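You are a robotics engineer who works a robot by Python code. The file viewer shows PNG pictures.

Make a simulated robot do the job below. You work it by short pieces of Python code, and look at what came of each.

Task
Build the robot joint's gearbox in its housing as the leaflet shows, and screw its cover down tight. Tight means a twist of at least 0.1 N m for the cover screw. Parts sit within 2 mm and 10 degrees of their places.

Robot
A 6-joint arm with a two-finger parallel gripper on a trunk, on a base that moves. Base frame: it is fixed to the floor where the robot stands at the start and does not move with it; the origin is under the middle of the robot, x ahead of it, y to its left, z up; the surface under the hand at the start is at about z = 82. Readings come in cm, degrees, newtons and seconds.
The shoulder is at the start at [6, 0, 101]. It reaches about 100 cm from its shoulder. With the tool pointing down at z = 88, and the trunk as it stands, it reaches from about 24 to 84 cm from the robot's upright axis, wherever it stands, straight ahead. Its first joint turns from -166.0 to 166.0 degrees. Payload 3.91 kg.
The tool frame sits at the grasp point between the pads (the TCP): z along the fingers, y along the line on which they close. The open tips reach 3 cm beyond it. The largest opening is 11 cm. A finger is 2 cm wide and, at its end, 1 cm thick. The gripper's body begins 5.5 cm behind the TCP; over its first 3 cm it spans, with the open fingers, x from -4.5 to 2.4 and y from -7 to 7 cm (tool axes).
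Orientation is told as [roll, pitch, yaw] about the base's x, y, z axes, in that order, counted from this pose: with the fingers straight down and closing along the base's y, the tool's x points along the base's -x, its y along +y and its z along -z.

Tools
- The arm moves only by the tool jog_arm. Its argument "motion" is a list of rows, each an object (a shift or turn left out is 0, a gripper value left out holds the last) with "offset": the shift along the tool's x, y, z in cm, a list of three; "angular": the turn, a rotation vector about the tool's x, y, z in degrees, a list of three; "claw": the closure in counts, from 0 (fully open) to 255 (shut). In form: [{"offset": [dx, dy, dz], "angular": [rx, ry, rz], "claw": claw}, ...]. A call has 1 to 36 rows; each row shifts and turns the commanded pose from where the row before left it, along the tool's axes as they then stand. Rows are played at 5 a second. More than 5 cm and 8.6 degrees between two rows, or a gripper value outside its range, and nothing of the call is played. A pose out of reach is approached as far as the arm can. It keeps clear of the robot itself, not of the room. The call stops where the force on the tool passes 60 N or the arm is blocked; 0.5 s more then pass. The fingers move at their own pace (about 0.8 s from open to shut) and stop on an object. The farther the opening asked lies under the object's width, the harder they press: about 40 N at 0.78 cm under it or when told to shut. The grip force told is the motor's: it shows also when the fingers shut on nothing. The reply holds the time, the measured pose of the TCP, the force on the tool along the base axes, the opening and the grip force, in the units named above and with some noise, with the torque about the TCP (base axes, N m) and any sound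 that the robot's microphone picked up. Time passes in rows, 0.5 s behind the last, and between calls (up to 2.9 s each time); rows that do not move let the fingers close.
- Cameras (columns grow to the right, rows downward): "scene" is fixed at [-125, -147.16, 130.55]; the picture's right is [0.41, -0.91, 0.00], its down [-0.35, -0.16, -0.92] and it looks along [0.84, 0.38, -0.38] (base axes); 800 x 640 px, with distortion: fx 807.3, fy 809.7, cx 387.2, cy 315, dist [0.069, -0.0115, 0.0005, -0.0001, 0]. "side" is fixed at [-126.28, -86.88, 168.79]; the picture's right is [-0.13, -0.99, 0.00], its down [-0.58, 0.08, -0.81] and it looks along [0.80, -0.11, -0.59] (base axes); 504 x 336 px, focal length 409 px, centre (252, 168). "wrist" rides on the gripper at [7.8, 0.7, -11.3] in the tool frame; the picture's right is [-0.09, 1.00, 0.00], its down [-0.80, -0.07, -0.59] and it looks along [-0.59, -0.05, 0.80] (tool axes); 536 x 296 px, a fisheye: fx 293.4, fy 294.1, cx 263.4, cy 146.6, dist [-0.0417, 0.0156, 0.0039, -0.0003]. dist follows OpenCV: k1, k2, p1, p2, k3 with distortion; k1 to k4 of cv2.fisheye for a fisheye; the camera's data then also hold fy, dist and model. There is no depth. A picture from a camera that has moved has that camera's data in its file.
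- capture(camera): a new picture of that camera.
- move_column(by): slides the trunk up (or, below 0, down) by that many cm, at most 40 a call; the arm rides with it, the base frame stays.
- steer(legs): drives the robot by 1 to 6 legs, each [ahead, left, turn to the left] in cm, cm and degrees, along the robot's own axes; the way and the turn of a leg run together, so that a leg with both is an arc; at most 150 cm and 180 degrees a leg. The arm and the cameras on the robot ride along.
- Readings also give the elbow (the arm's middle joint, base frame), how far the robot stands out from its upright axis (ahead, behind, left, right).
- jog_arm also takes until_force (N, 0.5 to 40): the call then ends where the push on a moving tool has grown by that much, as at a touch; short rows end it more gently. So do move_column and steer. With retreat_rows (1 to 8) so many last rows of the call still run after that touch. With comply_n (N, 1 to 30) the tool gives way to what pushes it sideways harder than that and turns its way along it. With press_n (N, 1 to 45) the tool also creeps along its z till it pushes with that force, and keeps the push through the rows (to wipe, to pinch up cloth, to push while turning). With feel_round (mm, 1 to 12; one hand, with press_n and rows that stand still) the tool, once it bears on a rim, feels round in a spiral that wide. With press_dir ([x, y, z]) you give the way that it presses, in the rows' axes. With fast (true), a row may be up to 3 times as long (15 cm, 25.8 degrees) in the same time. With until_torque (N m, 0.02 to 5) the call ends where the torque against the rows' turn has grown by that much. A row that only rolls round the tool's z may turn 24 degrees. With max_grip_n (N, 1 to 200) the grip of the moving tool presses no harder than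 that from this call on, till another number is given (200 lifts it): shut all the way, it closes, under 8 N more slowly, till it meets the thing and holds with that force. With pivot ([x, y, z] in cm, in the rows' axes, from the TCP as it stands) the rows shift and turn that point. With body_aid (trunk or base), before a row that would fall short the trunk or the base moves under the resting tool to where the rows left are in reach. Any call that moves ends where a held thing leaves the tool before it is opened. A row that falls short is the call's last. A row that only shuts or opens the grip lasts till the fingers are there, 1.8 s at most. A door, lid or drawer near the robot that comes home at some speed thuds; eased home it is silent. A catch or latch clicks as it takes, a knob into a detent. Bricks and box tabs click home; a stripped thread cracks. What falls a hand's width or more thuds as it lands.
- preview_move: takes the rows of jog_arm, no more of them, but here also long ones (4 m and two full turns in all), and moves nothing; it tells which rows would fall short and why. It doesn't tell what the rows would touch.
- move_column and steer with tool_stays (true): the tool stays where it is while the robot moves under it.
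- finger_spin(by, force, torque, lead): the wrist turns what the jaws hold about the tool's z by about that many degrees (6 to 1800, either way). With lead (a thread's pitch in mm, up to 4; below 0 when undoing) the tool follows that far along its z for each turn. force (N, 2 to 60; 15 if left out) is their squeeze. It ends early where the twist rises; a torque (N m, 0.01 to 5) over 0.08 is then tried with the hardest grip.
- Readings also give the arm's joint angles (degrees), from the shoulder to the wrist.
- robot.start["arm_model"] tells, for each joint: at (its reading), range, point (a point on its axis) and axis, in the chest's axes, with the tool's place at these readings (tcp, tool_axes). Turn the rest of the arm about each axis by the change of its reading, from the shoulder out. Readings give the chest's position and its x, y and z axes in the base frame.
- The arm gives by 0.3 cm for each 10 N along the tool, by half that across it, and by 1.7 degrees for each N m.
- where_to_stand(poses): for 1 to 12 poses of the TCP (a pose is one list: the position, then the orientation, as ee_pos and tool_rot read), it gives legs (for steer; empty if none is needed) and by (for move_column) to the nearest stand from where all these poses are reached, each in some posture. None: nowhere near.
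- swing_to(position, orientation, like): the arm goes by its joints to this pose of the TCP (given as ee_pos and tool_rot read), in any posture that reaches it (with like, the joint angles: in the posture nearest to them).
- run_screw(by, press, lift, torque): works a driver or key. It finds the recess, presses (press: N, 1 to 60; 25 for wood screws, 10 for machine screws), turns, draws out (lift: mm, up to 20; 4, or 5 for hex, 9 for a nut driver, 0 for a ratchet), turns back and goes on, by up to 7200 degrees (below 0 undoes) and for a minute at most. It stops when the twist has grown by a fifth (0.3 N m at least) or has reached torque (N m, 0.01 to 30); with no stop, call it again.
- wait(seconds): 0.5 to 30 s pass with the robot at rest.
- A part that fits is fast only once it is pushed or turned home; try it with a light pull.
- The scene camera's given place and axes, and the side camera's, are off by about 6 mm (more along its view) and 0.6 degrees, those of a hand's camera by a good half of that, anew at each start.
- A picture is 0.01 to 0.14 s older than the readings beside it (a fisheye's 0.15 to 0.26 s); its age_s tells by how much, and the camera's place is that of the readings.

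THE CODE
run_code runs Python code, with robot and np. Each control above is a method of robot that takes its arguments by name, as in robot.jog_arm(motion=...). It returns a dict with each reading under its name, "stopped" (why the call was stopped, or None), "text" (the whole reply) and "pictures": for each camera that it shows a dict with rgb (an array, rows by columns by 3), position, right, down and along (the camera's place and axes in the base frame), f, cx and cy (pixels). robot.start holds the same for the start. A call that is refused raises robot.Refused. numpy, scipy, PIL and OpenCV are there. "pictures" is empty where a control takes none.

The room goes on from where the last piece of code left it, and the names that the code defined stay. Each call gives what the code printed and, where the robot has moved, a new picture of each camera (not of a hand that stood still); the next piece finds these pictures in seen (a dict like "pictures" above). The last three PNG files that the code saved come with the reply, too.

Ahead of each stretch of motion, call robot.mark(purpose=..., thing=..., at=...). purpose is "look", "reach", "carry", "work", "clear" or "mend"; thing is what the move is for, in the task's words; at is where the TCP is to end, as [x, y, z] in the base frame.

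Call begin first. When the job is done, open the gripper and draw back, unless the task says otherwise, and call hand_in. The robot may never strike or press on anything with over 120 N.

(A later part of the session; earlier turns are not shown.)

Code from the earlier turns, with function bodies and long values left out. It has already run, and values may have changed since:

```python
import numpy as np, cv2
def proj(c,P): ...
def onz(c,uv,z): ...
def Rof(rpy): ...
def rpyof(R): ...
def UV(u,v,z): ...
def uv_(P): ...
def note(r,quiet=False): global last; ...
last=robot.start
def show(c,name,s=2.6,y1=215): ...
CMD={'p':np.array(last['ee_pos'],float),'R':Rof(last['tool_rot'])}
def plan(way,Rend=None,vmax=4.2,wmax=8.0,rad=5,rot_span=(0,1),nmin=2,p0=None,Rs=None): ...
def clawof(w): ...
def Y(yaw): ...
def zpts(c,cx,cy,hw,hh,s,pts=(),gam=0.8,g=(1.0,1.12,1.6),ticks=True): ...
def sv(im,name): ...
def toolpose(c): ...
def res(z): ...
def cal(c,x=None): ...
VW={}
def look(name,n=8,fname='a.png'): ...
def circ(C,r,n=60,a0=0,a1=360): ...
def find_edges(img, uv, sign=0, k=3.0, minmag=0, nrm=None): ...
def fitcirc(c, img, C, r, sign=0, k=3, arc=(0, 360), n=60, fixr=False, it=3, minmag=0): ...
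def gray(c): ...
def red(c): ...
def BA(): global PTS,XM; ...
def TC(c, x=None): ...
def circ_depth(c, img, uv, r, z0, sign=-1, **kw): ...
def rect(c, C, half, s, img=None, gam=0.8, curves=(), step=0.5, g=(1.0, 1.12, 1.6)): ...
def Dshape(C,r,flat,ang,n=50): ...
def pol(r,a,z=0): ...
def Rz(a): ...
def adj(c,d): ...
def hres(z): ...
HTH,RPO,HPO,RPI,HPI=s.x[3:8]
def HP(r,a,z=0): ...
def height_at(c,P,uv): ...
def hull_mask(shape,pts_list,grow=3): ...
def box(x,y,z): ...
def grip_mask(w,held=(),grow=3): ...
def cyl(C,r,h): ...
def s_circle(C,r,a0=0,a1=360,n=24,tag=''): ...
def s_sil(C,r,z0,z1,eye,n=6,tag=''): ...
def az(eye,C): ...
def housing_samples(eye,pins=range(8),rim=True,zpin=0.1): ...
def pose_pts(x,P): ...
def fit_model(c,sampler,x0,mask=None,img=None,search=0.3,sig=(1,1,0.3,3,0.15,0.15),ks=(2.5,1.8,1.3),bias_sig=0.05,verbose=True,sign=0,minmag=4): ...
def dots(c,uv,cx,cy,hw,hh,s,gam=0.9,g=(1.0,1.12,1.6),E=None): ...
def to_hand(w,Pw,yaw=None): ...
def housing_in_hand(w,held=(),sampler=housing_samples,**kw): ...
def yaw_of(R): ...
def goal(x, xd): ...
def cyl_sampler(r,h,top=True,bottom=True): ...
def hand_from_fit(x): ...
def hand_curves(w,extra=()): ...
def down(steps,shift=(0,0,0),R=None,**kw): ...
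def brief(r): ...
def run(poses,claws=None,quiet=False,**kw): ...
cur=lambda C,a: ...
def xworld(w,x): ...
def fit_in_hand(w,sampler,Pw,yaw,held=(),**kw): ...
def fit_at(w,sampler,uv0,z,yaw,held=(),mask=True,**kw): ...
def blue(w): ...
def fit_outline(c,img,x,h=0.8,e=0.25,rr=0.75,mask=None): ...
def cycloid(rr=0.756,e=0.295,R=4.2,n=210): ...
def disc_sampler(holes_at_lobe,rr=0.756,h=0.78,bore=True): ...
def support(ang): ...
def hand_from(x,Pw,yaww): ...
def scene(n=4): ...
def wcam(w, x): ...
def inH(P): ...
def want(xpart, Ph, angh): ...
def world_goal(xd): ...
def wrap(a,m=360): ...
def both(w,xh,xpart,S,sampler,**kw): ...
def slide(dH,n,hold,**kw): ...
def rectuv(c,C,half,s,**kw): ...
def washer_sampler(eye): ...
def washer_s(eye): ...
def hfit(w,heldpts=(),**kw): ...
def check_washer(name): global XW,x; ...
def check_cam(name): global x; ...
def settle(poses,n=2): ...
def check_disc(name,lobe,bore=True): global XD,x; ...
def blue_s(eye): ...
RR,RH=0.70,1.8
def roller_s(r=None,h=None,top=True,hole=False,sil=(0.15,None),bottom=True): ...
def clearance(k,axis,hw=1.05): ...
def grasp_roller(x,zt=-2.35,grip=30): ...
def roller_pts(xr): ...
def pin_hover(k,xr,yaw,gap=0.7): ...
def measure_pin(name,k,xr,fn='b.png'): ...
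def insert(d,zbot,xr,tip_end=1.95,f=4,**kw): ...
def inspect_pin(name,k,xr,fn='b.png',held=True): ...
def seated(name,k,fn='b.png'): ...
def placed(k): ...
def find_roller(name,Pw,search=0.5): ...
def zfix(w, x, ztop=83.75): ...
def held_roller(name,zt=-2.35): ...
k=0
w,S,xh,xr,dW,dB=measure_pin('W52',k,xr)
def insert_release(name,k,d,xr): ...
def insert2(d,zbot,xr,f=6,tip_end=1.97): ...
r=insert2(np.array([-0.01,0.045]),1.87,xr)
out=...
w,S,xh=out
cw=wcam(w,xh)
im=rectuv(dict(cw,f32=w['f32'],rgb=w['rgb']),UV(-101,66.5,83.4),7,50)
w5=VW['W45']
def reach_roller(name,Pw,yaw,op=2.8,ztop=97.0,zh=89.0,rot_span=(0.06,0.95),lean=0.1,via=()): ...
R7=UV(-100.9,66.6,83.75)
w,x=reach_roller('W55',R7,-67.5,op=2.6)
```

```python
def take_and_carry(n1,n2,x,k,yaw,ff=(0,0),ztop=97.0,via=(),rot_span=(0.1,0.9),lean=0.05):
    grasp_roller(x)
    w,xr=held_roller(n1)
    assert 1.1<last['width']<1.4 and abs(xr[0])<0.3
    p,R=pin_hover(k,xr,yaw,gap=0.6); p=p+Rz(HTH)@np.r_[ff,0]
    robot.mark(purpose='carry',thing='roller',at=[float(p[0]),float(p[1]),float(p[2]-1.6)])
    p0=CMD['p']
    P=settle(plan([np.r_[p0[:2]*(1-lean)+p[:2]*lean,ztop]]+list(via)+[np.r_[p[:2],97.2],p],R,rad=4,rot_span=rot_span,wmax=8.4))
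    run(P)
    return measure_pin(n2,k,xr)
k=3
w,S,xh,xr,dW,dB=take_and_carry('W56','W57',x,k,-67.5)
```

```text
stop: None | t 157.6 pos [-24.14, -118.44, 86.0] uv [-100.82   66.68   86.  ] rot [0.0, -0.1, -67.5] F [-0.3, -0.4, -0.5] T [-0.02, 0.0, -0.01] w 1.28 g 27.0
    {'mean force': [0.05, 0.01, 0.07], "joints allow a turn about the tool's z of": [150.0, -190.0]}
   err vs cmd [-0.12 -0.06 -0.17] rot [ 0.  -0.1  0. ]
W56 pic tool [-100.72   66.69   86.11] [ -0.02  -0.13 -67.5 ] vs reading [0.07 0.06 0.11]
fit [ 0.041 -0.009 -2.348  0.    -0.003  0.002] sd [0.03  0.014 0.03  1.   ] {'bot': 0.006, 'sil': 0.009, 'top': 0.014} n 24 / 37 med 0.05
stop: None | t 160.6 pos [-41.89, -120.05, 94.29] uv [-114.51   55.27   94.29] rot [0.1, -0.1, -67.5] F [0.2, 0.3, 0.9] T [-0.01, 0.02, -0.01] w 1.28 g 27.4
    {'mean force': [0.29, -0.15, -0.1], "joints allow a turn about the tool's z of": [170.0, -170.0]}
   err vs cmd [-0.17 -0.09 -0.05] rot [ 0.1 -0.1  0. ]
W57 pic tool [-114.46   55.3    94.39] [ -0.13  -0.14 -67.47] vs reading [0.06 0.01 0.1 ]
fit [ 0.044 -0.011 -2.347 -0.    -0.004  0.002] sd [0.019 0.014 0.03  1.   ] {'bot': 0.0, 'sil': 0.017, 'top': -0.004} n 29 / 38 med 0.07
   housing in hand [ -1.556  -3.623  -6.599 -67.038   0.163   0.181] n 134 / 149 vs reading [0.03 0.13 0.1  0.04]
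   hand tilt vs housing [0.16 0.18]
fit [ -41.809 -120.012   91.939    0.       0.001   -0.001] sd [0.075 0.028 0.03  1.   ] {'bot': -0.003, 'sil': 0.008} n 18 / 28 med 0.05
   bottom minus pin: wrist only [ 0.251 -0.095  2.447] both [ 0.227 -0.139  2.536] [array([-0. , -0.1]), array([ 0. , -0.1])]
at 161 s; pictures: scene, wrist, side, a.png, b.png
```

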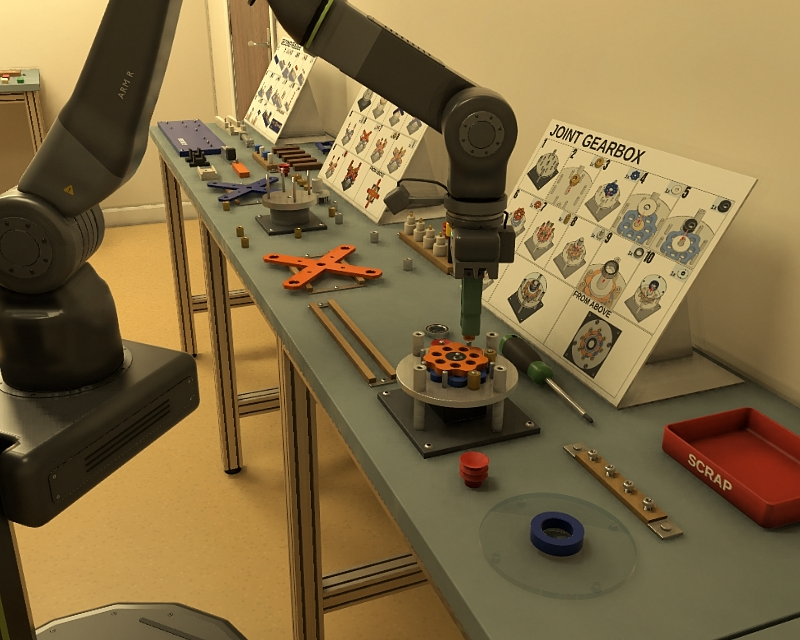

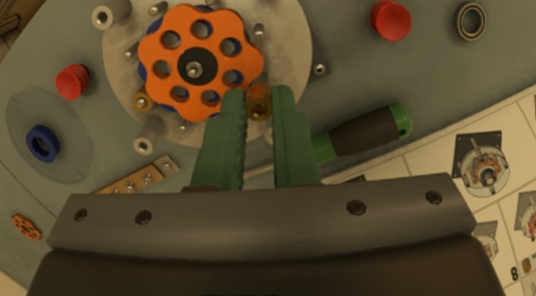

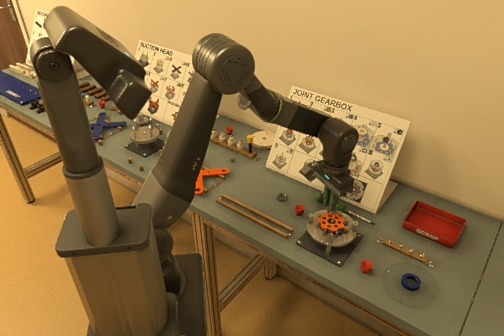

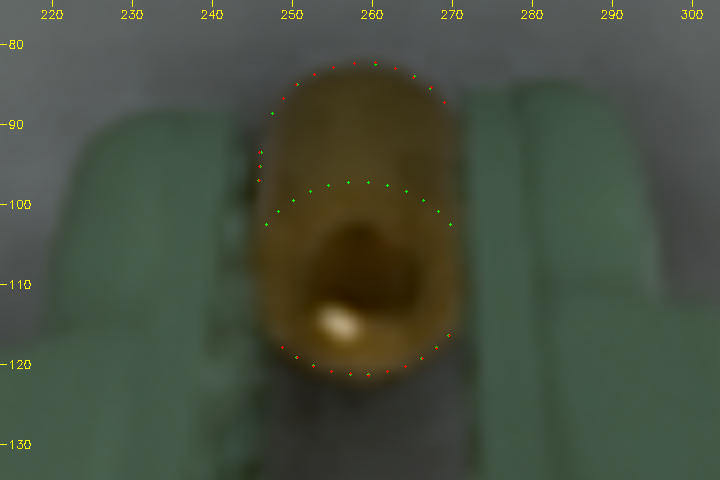

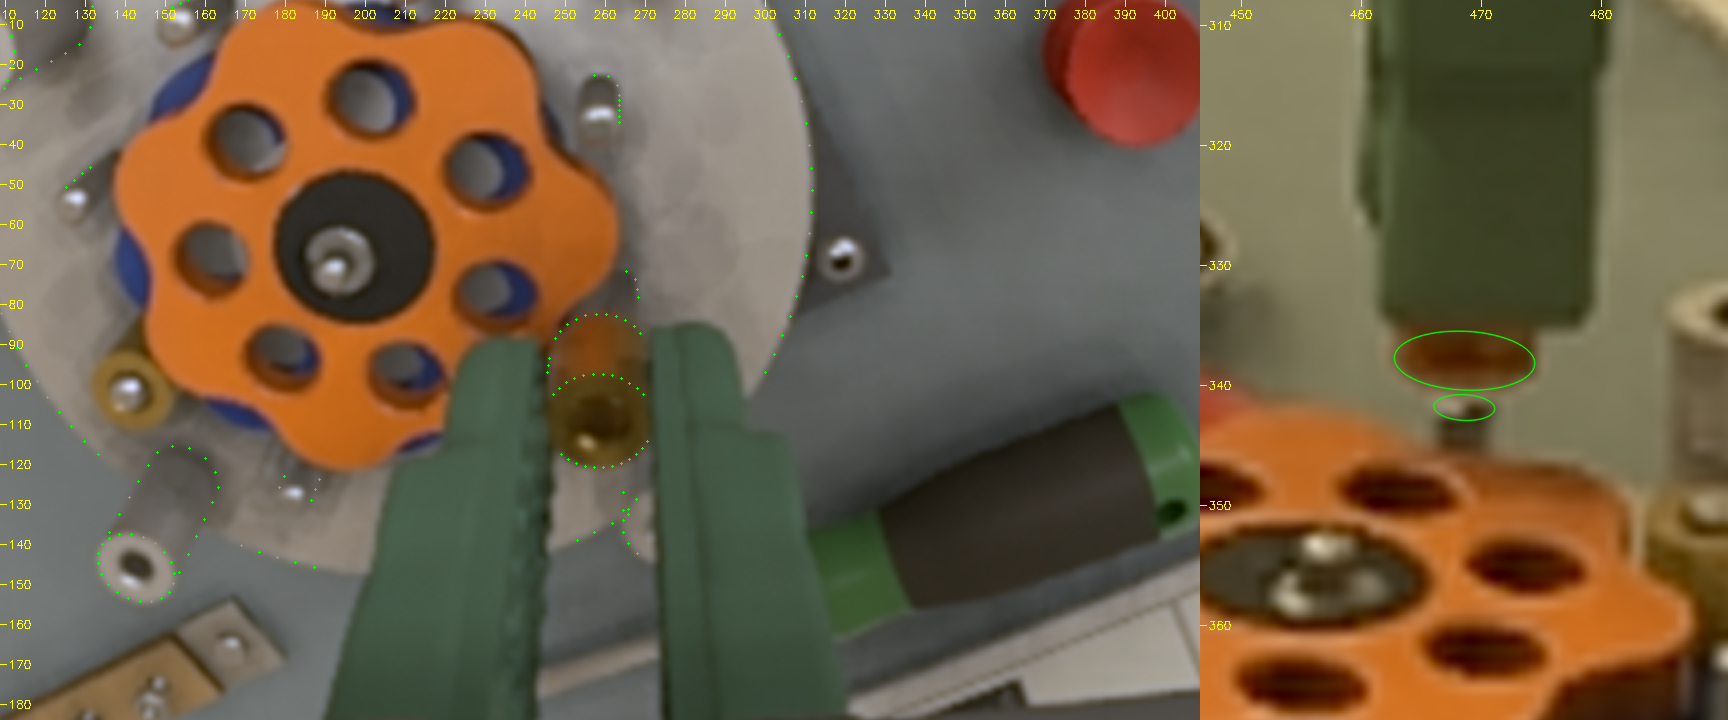

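```python
def insert(d,zbot,xr,tip_end=1.97,f=6):
    tip=zbot+RH-(xr[2]+3.04); D=tip-tip_end; sh=-(Rz(HTH)@np.r_[d[:2],0]); z0=CMD['p'][2]; pc=CMD['p']+sh
    g=max(zbot-1.9-0.15,0.1); st=[g*0.4,g*0.4,g*0.2,0.15,0.2]; n=max(1,int(np.ceil((D-sum(st))/0.35)))
    r=down(st+[(D-sum(st))/n]*n,sh,until_force=f)
    print('   planned',round(D,2),'went',round(z0-r['ee_pos'][2],2)); return r,pc-[0,0,D]
out=insert_release('W58',k,np.array([0.24,-0.115,2.5]),xr)
```

```text
stop: None | t 163.0 pos [-41.72, -119.88, 92.62] uv [-114.27   55.27   92.62] rot [0.0, -0.1, -67.5] F [-1.4, -1.0, 1.0] T [-0.02, 0.05, 0.0] w 1.28 g 27.9
    {"joints allow a turn about the tool's z of": [170.0, -170.0]}
   err vs cmd [-0.25 -0.01 -0.08] rot [ 0.  -0.1  0. ]
   planned 1.64 went 1.72
stop: None | t 164.2 pos [-41.52, -119.83, 92.52] uv [-114.09   55.37   92.52] rot [-0.1, -0.1, -67.5] F [0.3, -0.4, 0.1] T [0.02, -0.01, -0.01] w 2.29 g 0.1
    {'mean force': [-1.13, -0.62, 0.41], "joints allow a turn about the tool's z of": [170.0, -170.0]}
   err vs cmd [-0.05  0.04 -0.18] rot [-0.1 -0.1  0. ]
W58 pic tool [-114.12   55.47   92.62] [ -0.14  -0.12 -67.57] vs reading [ 0.04 -0.09  0.1 ]
   housing in hand [ -1.541  -4.008  -4.87  -67.034   0.258   0.128] n 154 / 175 vs reading [ 0.05  0.13  0.06 -0.05]
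at 165 s; pictures: scene, wrist, side, b.png
```

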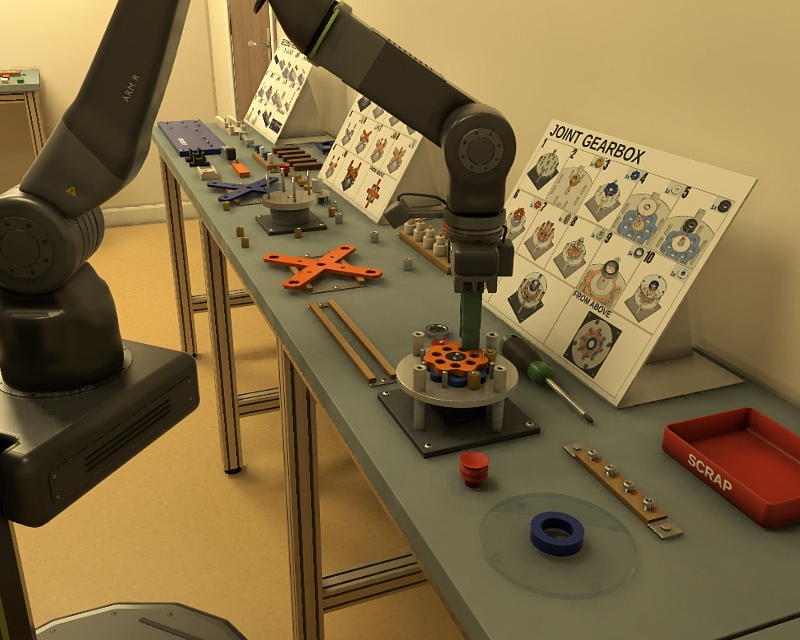

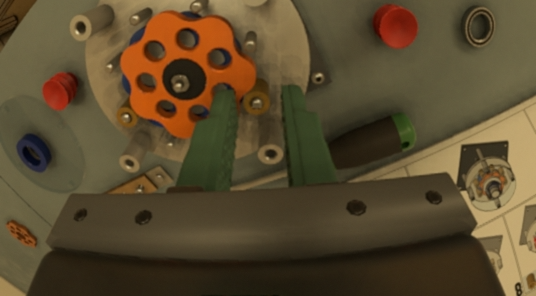

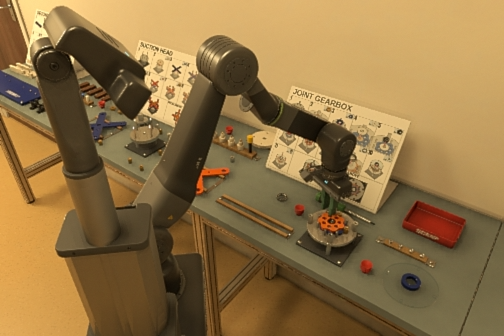

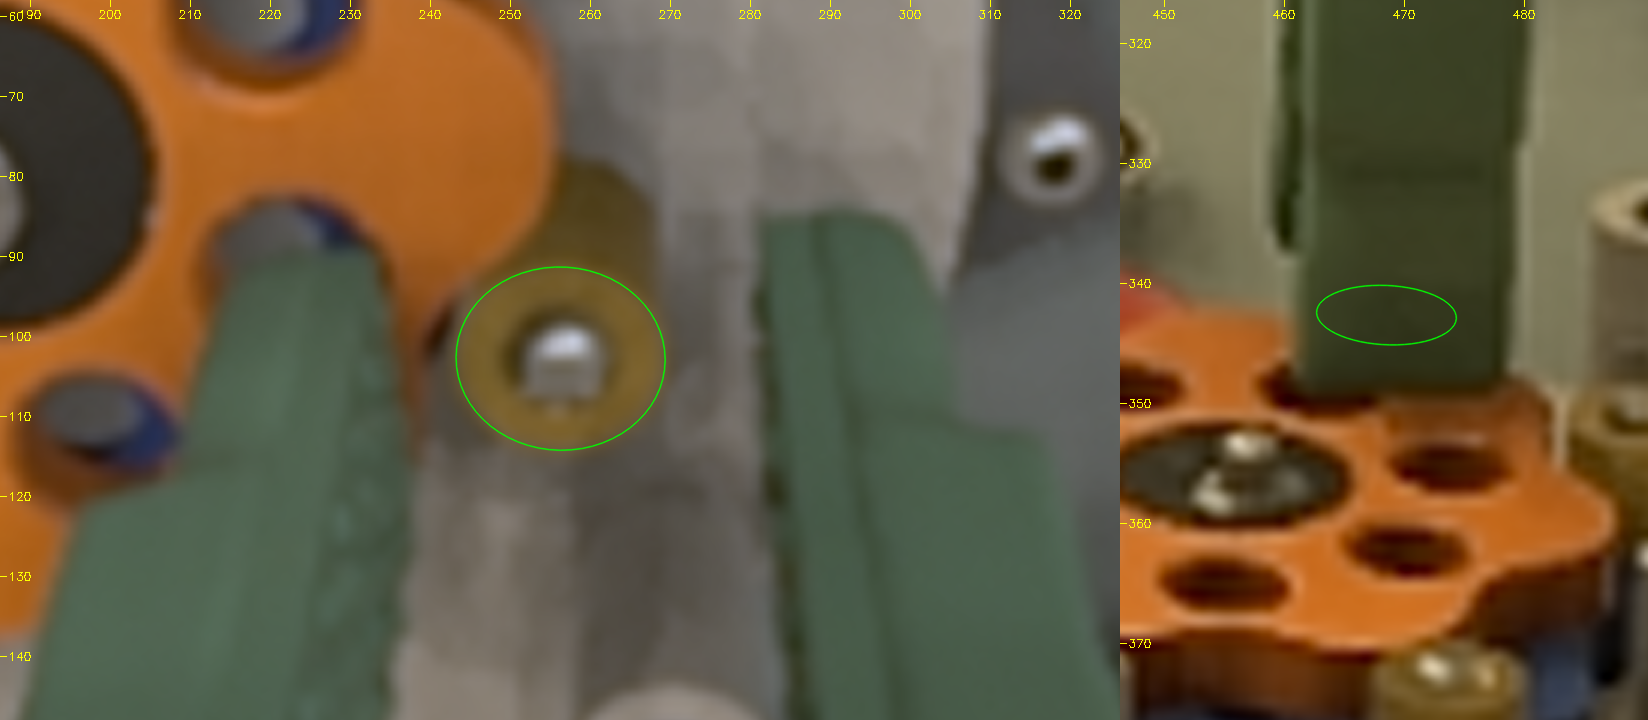

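```python
placed(3)
S=scene(10)
sv(zpts(S,290,208,80,48,9,g=(1,1,1),gam=0.9),'a.png')
for n,P in dict(R1=UV(-20,43,83.75),R2=UV(-40,42,83.75),R3=UV(-47,42,83.75),R4=UV(-44.7,52.9,83.75),R5=UV(-33.4,63.45,83.75)).items(): print(n,proj(S,P))
for n,v in VW.items():
    tp,tR=toolpose(v)
    if uv_(tp)[0]>-80: print(n,uv_(tp),rpyof(tR).round(0))
```

```text
R1 [222.982 201.118]
R2 [236.821 227.39 ]
R3 [244.261 237.791]
R4 [297.488 228.205]
R5 [331.964 207.9  ]
W5b [ -2.    52.82 103.03] [ -0. -20. -35.]
W6 [ 4.99 76.59 92.85] [   0.    0. -135.]
W7 [ 4.88 76.59 85.86] [   0.   -0. -135.]
W8 [ 4.92 76.66 84.98] [  -0.   -0. -135.]
W9 [ 5.   76.82 85.23] [  -0.   -0. -135.]
W10 [-49.    51.56 102.1 ] [  0.  -0. 126.]
at 165 s; pictures: a.png
```

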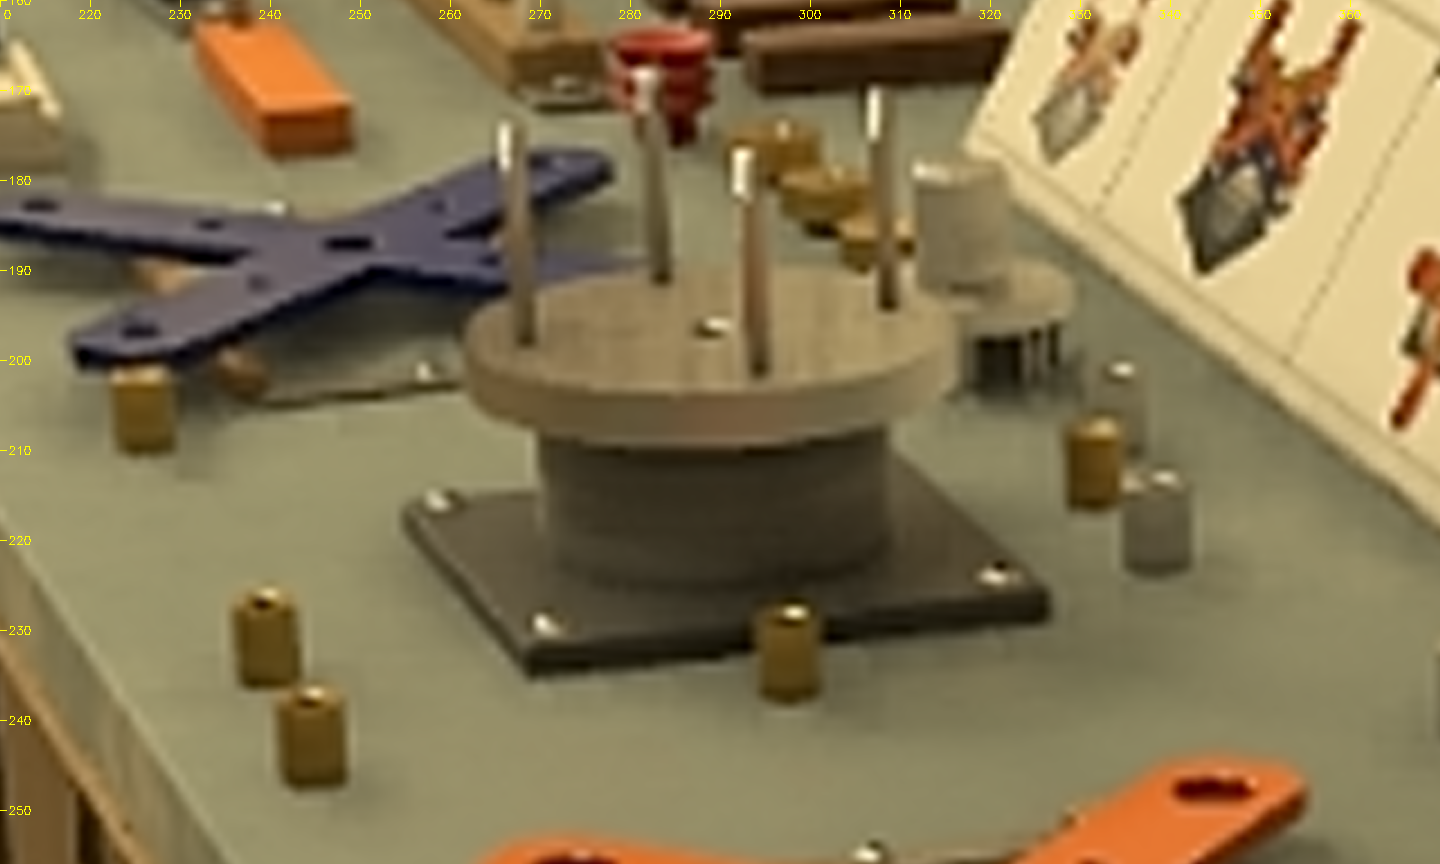

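```python
ROL={}
for n,px in dict(R1=(226.0,201.6),R2=(239.5,226.8),R3=(244.5,237.6),R4=(297.6,228.4),R5=(331.5,207.8)).items():
    ROL[n]=onz(S,px,83.75); print(n,uv_(ROL[n]))
c=onz(S,(289,196.3),87.6); print('plate centre',uv_(c),'radius',np.linalg.norm(onz(S,(261.5,198),87.6)-c),np.linalg.norm(onz(S,(316.8,195.5),87.6)-c))
for px,top in [((268.3,198.3),173.5),((283.3,191.3),167.5),((294.2,201.7),176.5),((308.7,194.2),169.8)]:
    b=onz(S,px,87.6); zs=np.linspace(88,96,81); v=proj(S,np.c_[np.tile(b[:2],(81,1)),zs])[:,1]; print('post',uv_(b),'top',zs[np.argmin(abs(v-top))])
for px in [(268.8,232.5),(326.5,226),(254.7,216.5)]: print('base corner',uv_(onz(S,px,82.5)))
w=VW['W10']; sv(rectuv(dict(cal(w),f32=w['f32'],rgb=w['rgb']),UV(-38,53,83.75),18,22),'a.png'); show(w,'b.png')
```

```text
R1 [-20.58  43.54  83.75]
R2 [-39.78  42.57  83.75]
R3 [-46.88  42.07  83.75]
R4 [-44.81  52.9   83.75]
R5 [-33.26  63.39  83.75]
plate centre [-35.15  53.9   87.6 ] radius 5.548075394053584 5.630255358648768
post [-35.17  49.62  87.6 ] top 92.6
post [-30.89  53.79  87.6 ] top 92.6
post [-39.48  53.83  87.6 ] top 92.6
post [-34.98  58.09  87.6 ] top 92.6
base corner [-41.49  47.91  82.5 ]
base corner [-41.39  59.76  82.5 ]
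base corner [-29.65  47.72  82.5 ]
at 165 s; pictures: a.png, b.png
```

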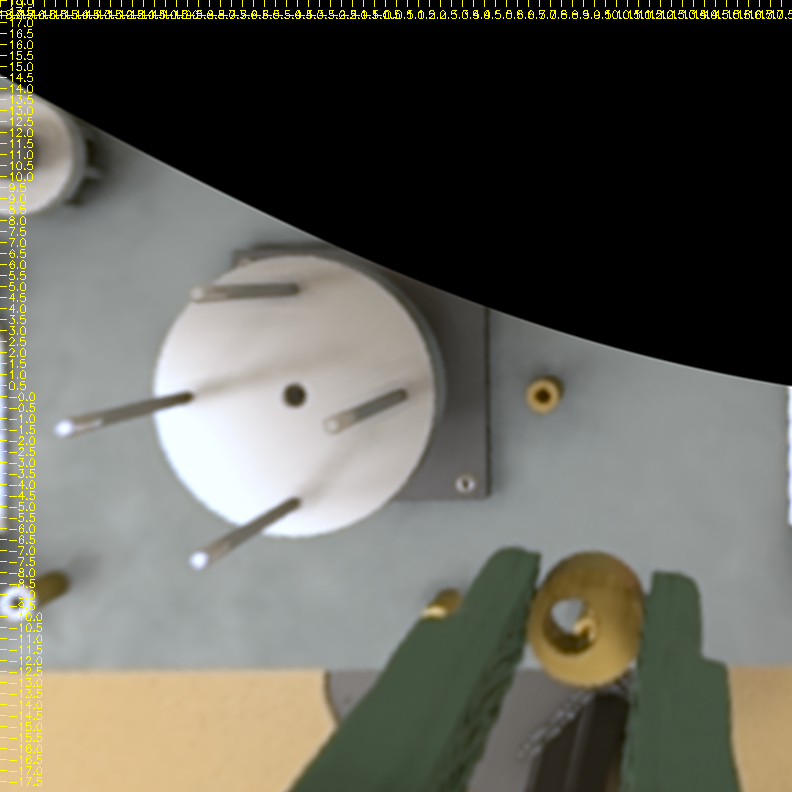

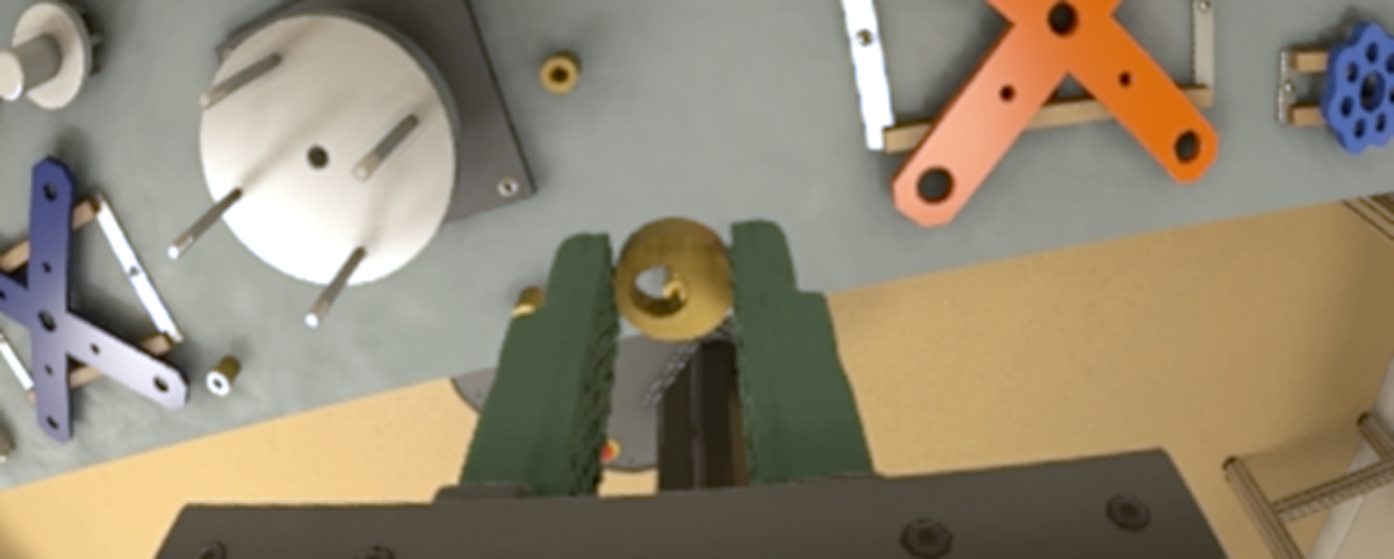

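```python
def drive(u0,v0=5.6):
    ch=np.array(last['chest position']); h=last['robot x, y, heading'][2]; g=Rz(-h)@(UV(u0,v0,0)-np.r_[ch[:2],0])
    p1=np.array(last['ee_pos']); r=note(robot.steer(legs=[[float(g[0]),float(g[1]),float(-h)]]))
    print(r['robot x, y, heading'],uv_(r['chest position']))
    CMD['p']=np.array([r['ee_pos'][0],r['ee_pos'][1],CMD['p'][2]]); CMD['R']=Y(r['tool_rot'][2]); return r
robot.mark(purpose='clear',thing='roller',at=[float(CMD['p'][0]),float(CMD['p'][1]),97.0])
run(plan([np.r_[CMD['p'][:2],97.0]],vmax=2.5),quiet=True)
Pw=ROL['R3']
robot.mark(purpose='reach',thing='roller',at=[float(Pw[0]),float(Pw[1]),86.1])
drive(-72)
p0=CMD['p']
P=settle(plan([np.r_[Pw[:2]*0.9+p0[:2]*0.1,96.5],np.r_[Pw[:2],89.0]],Y(-67.5),rad=4))
run(P,[clawof(2.8)]*len(P))
w,x=find_roller('W59',Pw,0.7); x=zfix(w,x); print(x)
```

```text
{"joints allow a turn about the tool's z of": [170.0, -170.0]}
stop: None | t 167.2 pos [-26.48, -104.76, 96.95] uv [-92.8   55.35  96.95] rot [-0.2, -0.2, -67.7] F [0.0, 0.2, -0.3] T [-0.03, -0.01, 0.0] w 2.29 g 0.0
[-46.73, -55.08, -0.0] [-72.08   5.75 100.94]
stop: None | t 171.5 pos [-3.34, -62.8, 88.75] uv [-46.77  42.04  88.75] rot [-0.2, -0.2, -67.7] F [0.3, -1.1, 0.8] T [0.0, 0.0, 0.01] w 2.77 g 0.1
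    {'mean force': [0.05, 0.54, 0.0], "joints allow a turn about the tool's z of": [100.0, -230.0]}
   err vs cmd [ 0.06  0.1  -0.25] rot [-0.2 -0.2 -0.2]
W59 pic tool [-46.83  42.03  88.72] [ -0.15  -0.1  -67.82] vs reading [-0.05 -0.04 -0.03]
fit [ 0.049 -0.076 -4.965 67.818  0.15   0.097] sd [0.024 0.007 0.05  1.   ] {'bot': -0.011, 'sil': -0.0, 'top': 0.008} n 61 / 64 med 0.05
   -> world [-46.94  42.05  83.75] 0.0
[ 0.1   -0.082 -5.072  0.   ]
at 172 s; pictures: scene, wrist, side, b.png
```

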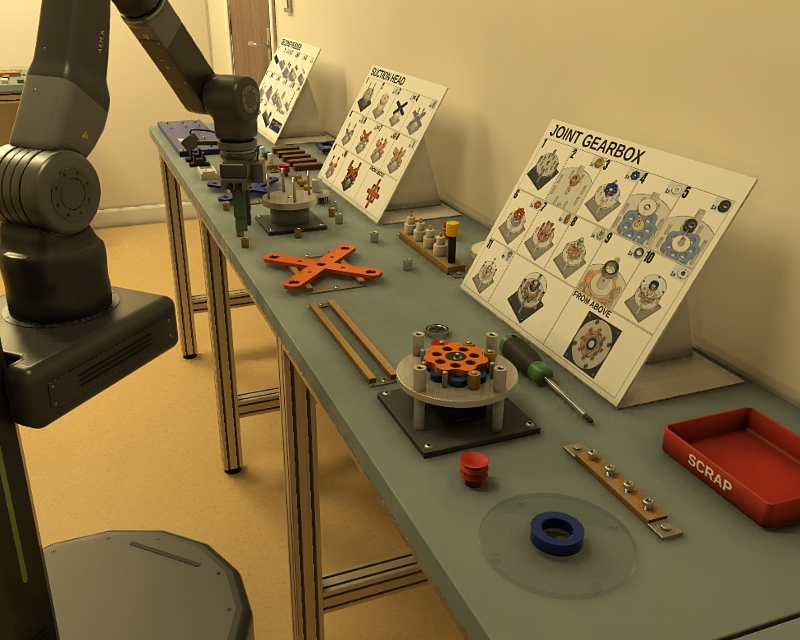

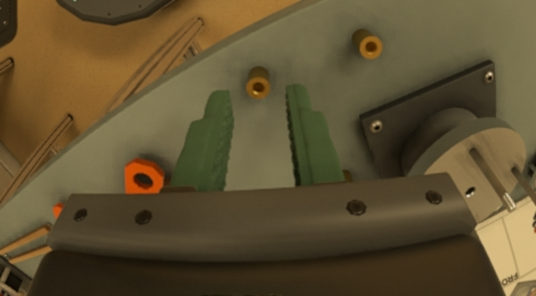

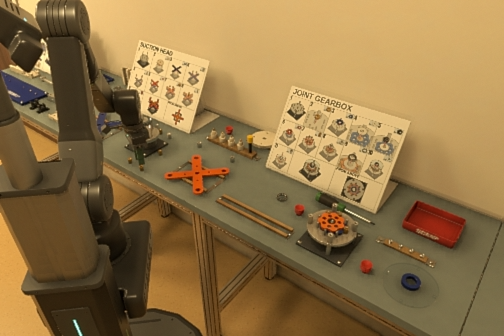

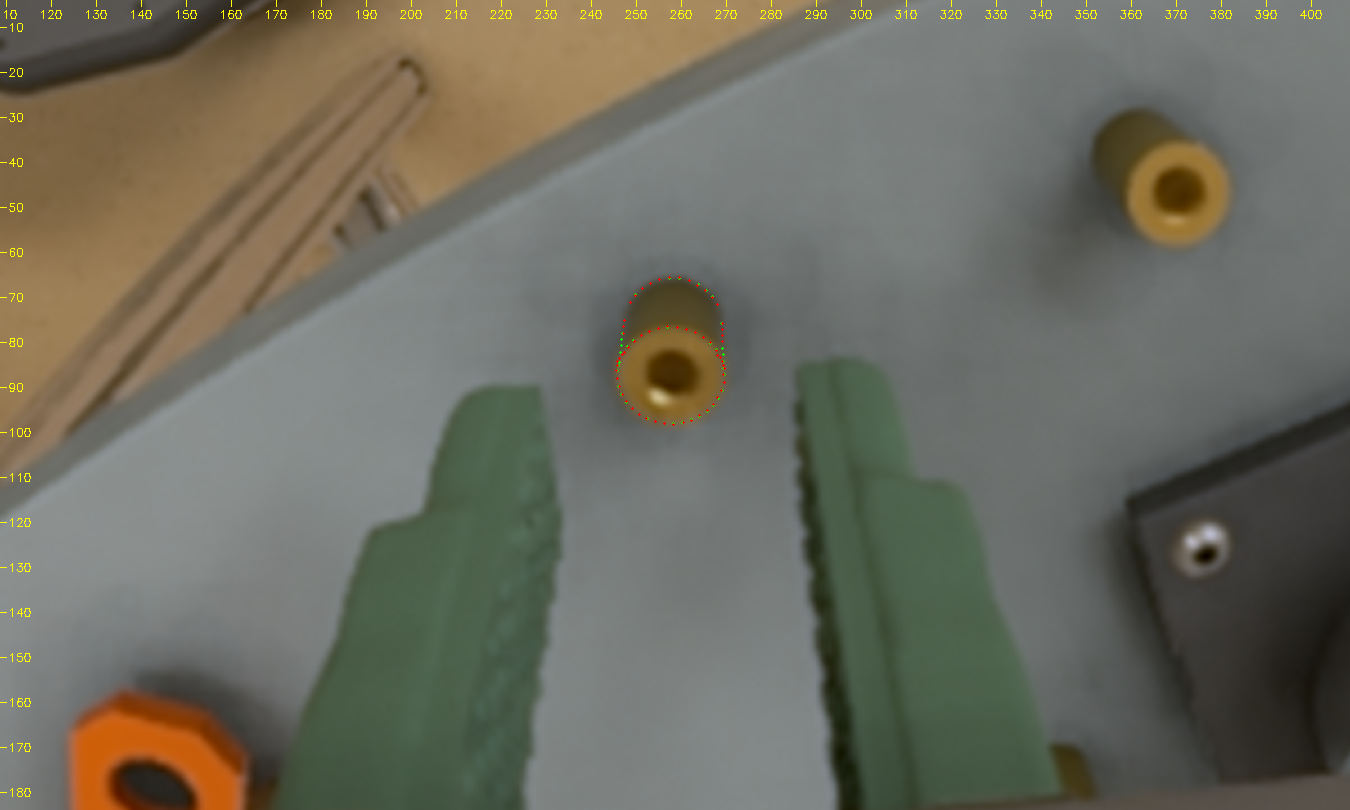

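```python
ROL['R2']=onz(cal(w),(370.6,47.0),83.75); print(uv_(ROL['R2']))
k=4
w,S,xh,xr,dW,dB=take_and_carry('W60','W61',x,k,-67.5,ff=(-0.1,0.05))
```

```text
[-39.91  42.56  83.75]
stop: None | t 173.6 pos [-3.53, -62.92, 86.0] uv [-46.99  42.    86.  ] rot [-0.4, 0.1, -67.7] F [-0.2, -0.1, 1.0] T [0.01, -0.01, 0.03] w 1.31 g 26.8
    {'mean force': [-0.07, -0.69, 0.94], "joints allow a turn about the tool's z of": [100.0, -230.0]}
   err vs cmd [-0.09  0.1  -0.28] rot [-0.4  0.1 -0.2]
W60 pic tool [-46.97  42.13  86.07] [ -0.32   0.09 -67.83] vs reading [ 0.11 -0.09  0.07]
fit [-0.058 -0.    -2.347 -0.    -0.003  0.005] sd [0.024 0.015 0.03  1.   ] {'bot': 0.01, 'sil': 0.014, 'top': 0.011} n 29 / 38 med 0.07
stop: None | t 178.9 pos [-42.77, -116.97, 94.21] uv [-112.95   52.47   94.21] rot [-0.3, 0.1, -67.7] F [-0.5, 0.4, -0.9] T [0.01, -0.01, 0.0] w 1.31 g 26.4
    {'mean force': [0.06, -0.25, -0.56], "joints allow a turn about the tool's z of": [190.0, -150.0]}
   err vs cmd [ 0.07  0.09 -0.13] rot [-0.3  0.1 -0.2]
W61 pic tool [-113.08   52.46   94.24] [ -0.25   0.15 -67.77] vs reading [-0.09 -0.09  0.03]
fit [-0.055 -0.003 -2.345 -0.    -0.005  0.006] sd [0.02  0.015 0.03  1.   ] {'bot': 0.007, 'sil': 0.01, 'top': -0.002} n 29 / 39 med 0.07
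   housing in hand [  1.624  -3.811  -6.514 -66.726   0.441  -0.101] n 165 / 188 vs reading [0.   0.11 0.05 0.06]
   hand tilt vs housing [ 0.44 -0.1 ]
fit [ -42.902 -116.93    91.835   -0.      -0.      -0.001] sd [0.076 0.034 0.03  1.   ] {'bot': -0.003, 'sil': -0.007} n 20 / 28 med 0.13
   bottom minus pin: wrist only [ 0.012 -0.018  2.343] both [-0.012 -0.069  2.414] [array([-0.1, -0.3]), array([ 0.1, -0.1])]
at 179 s; pictures: scene, wrist, side, a.png, b.png
```

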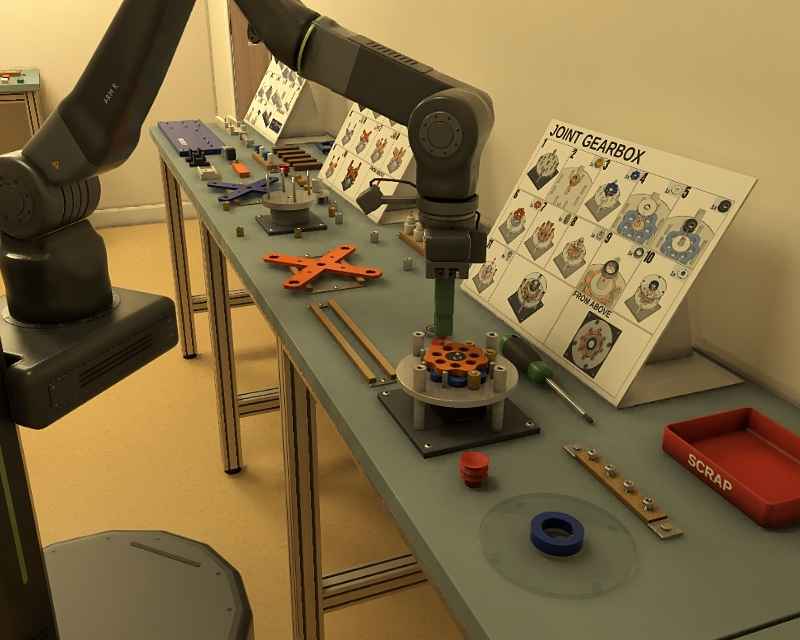

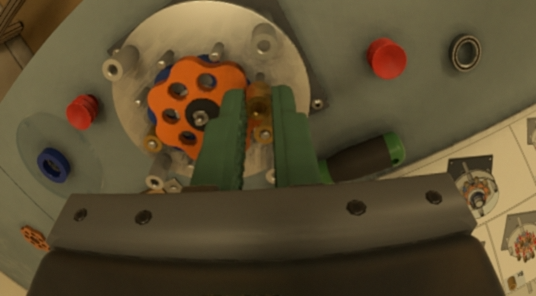

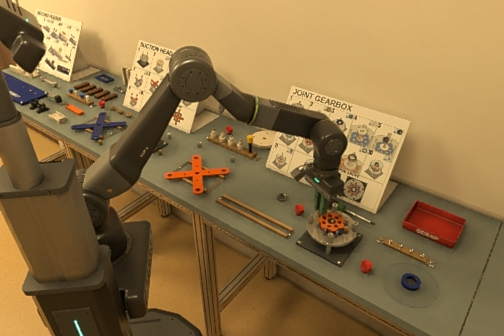

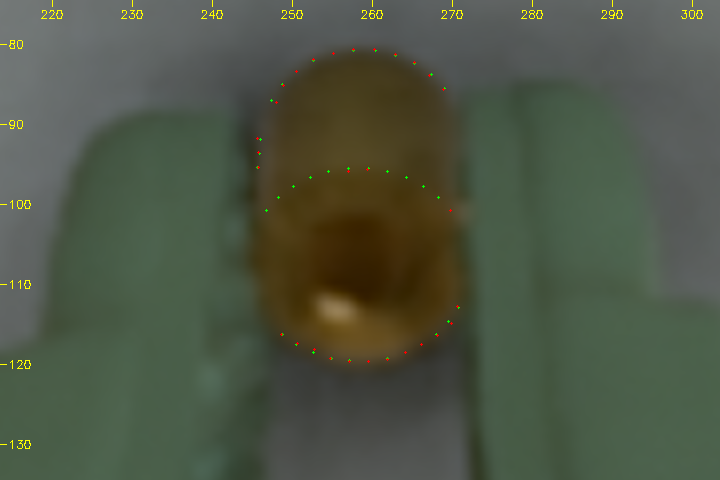

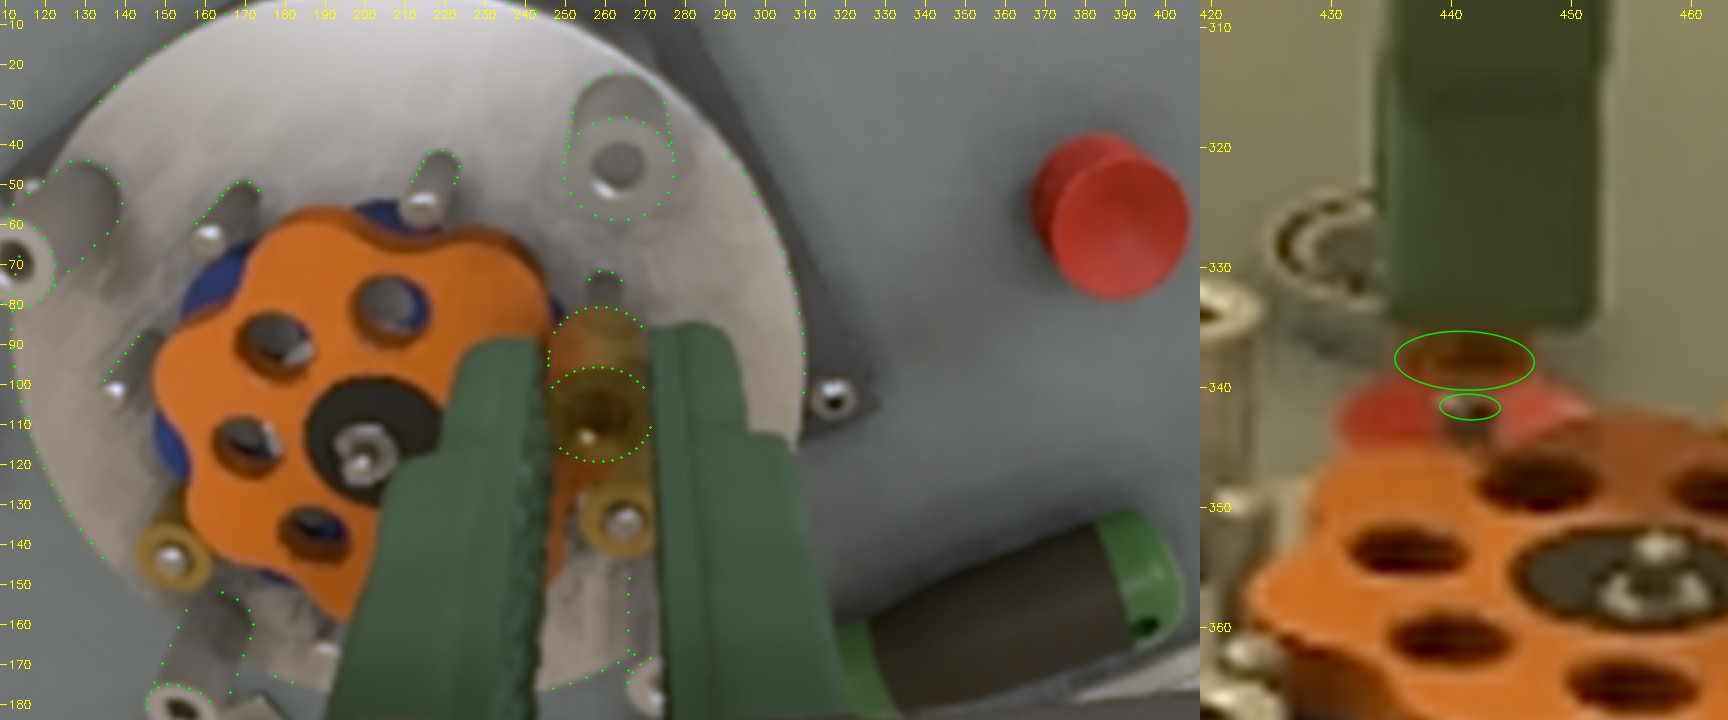

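```python
def insert_release(name,k,d,xr,tip_end=2.05):
    r,pend=insert(d,d[2],xr,tip_end=tip_end)
    if r['stopped'] or np.linalg.norm(r['ft_force'])>3.5:
        print('NOT THROUGH'); return inspect_pin(name,k,xr)
    robot.mark(purpose='clear',thing='roller',at=[float(a) for a in CMD['p']])
    run([(CMD['p'],CMD['R'])]*2,[clawof(2.3)]*2)
    return seated(name,k)
out=insert_release('W62',k,np.array([0.0,-0.04,2.34]),xr)
```

```text
stop: None | t 181.0 pos [-42.91, -117.03, 92.9] uv [-113.09   52.41   92.9 ] rot [-0.4, 0.0, -67.7] F [-0.3, -1.6, 0.6] T [0.0, 0.05, -0.03] w 1.31 g 26.1
    {"joints allow a turn about the tool's z of": [190.0, -150.0]}
   err vs cmd [-0.1   0.06 -0.04] rot [-0.4  0.  -0.2]
   planned 1.39 went 1.44
stop: None | t 182.0 pos [-42.89, -116.99, 92.89] uv [-113.05   52.4    92.89] rot [-0.3, 0.1, -67.7] F [0.0, 0.1, 0.4] T [0.01, 0.01, 0.01] w 2.27 g 0.1
    {'mean force': [-0.18, -0.56, 0.14], "joints allow a turn about the tool's z of": [190.0, -150.0]}
   err vs cmd [-0.08  0.1  -0.05] rot [-0.3  0.1 -0.2]
W62 pic tool [-112.99   52.52   93.  ] [ -0.3    0.11 -67.82] vs reading [ 0.13 -0.04  0.11]
   housing in hand [  1.651  -3.894  -5.216 -66.721   0.544  -0.109] n 135 / 159 vs reading [0.05 0.14 0.11 0.02]
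at 182 s; pictures: scene, wrist, side, b.png
```

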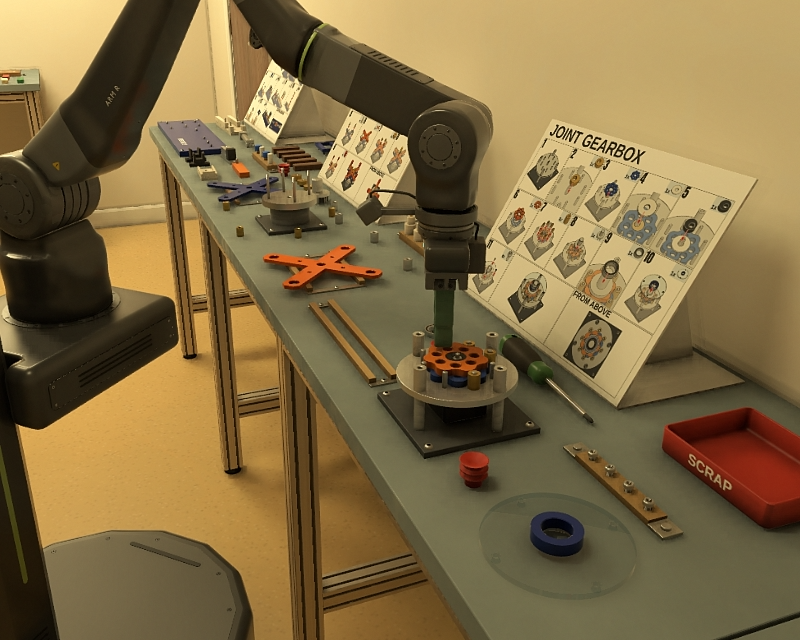

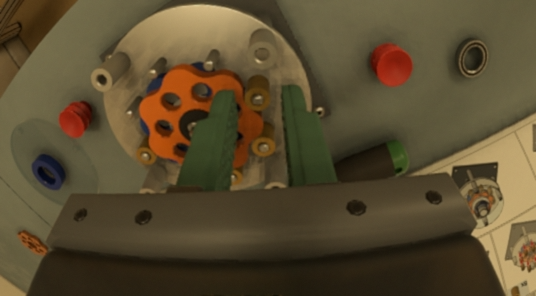

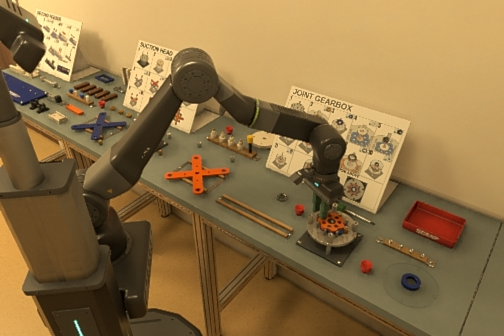

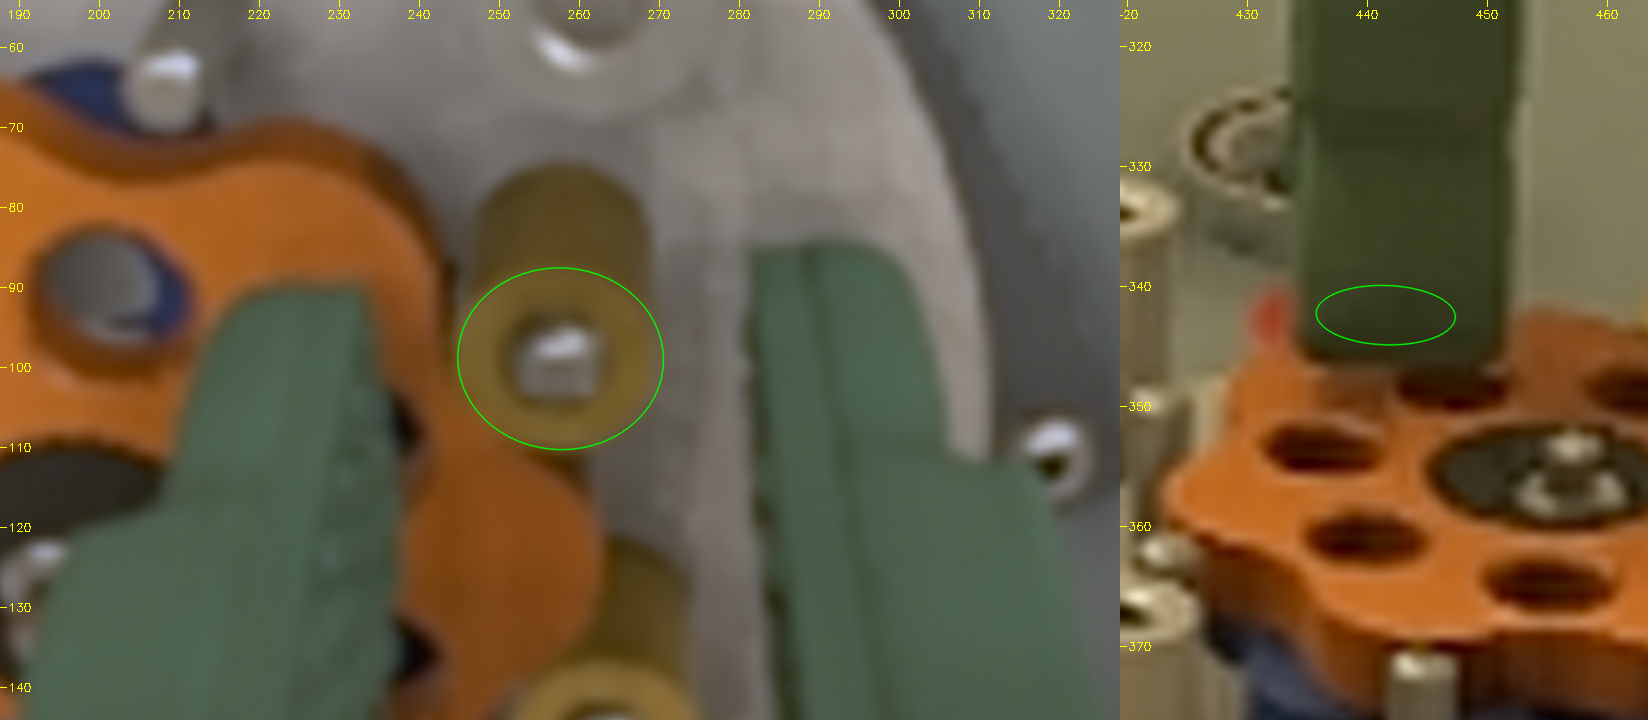

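```python
placed(4)
CMD['R']=Rof([-0.3,0.05,-67.72])
w,x=reach_roller('W63',ROL['R5'],-45,ztop=98.5,lean=0.05)
```

```text
stop: None | t 188.3 pos [21.22, -68.11, 88.96] uv [-33.16  63.17  88.96] rot [-0.1, -0.3, -44.9] F [0.0, 0.6, -1.1] T [0.0, 0.01, 0.03] w 2.82 g 0.1
    {'mean force': [0.29, 0.06, -0.13], "joints allow a turn about the tool's z of": [130.0, -210.0]}
   err vs cmd [-0.08  0.24 -0.04] rot [-0.1 -0.3  0.1]
W63 pic tool [-33.13  63.08  88.95] [ -0.03  -0.27 -44.95] vs reading [-0.04  0.08 -0.01]
fit [ 0.349 -0.02  -5.2   44.948  0.044  0.261] sd [0.025 0.006 0.05  1.   ] {'bot': -0.004, 'sil': -0.014, 'top': 0.014} n 61 / 64 med 0.08
   -> world [-33.15  63.45  83.75] 360.0
[ 0.358 -0.021 -5.219  0.   ]
at 188 s; pictures: scene, wrist, side, b.png
```

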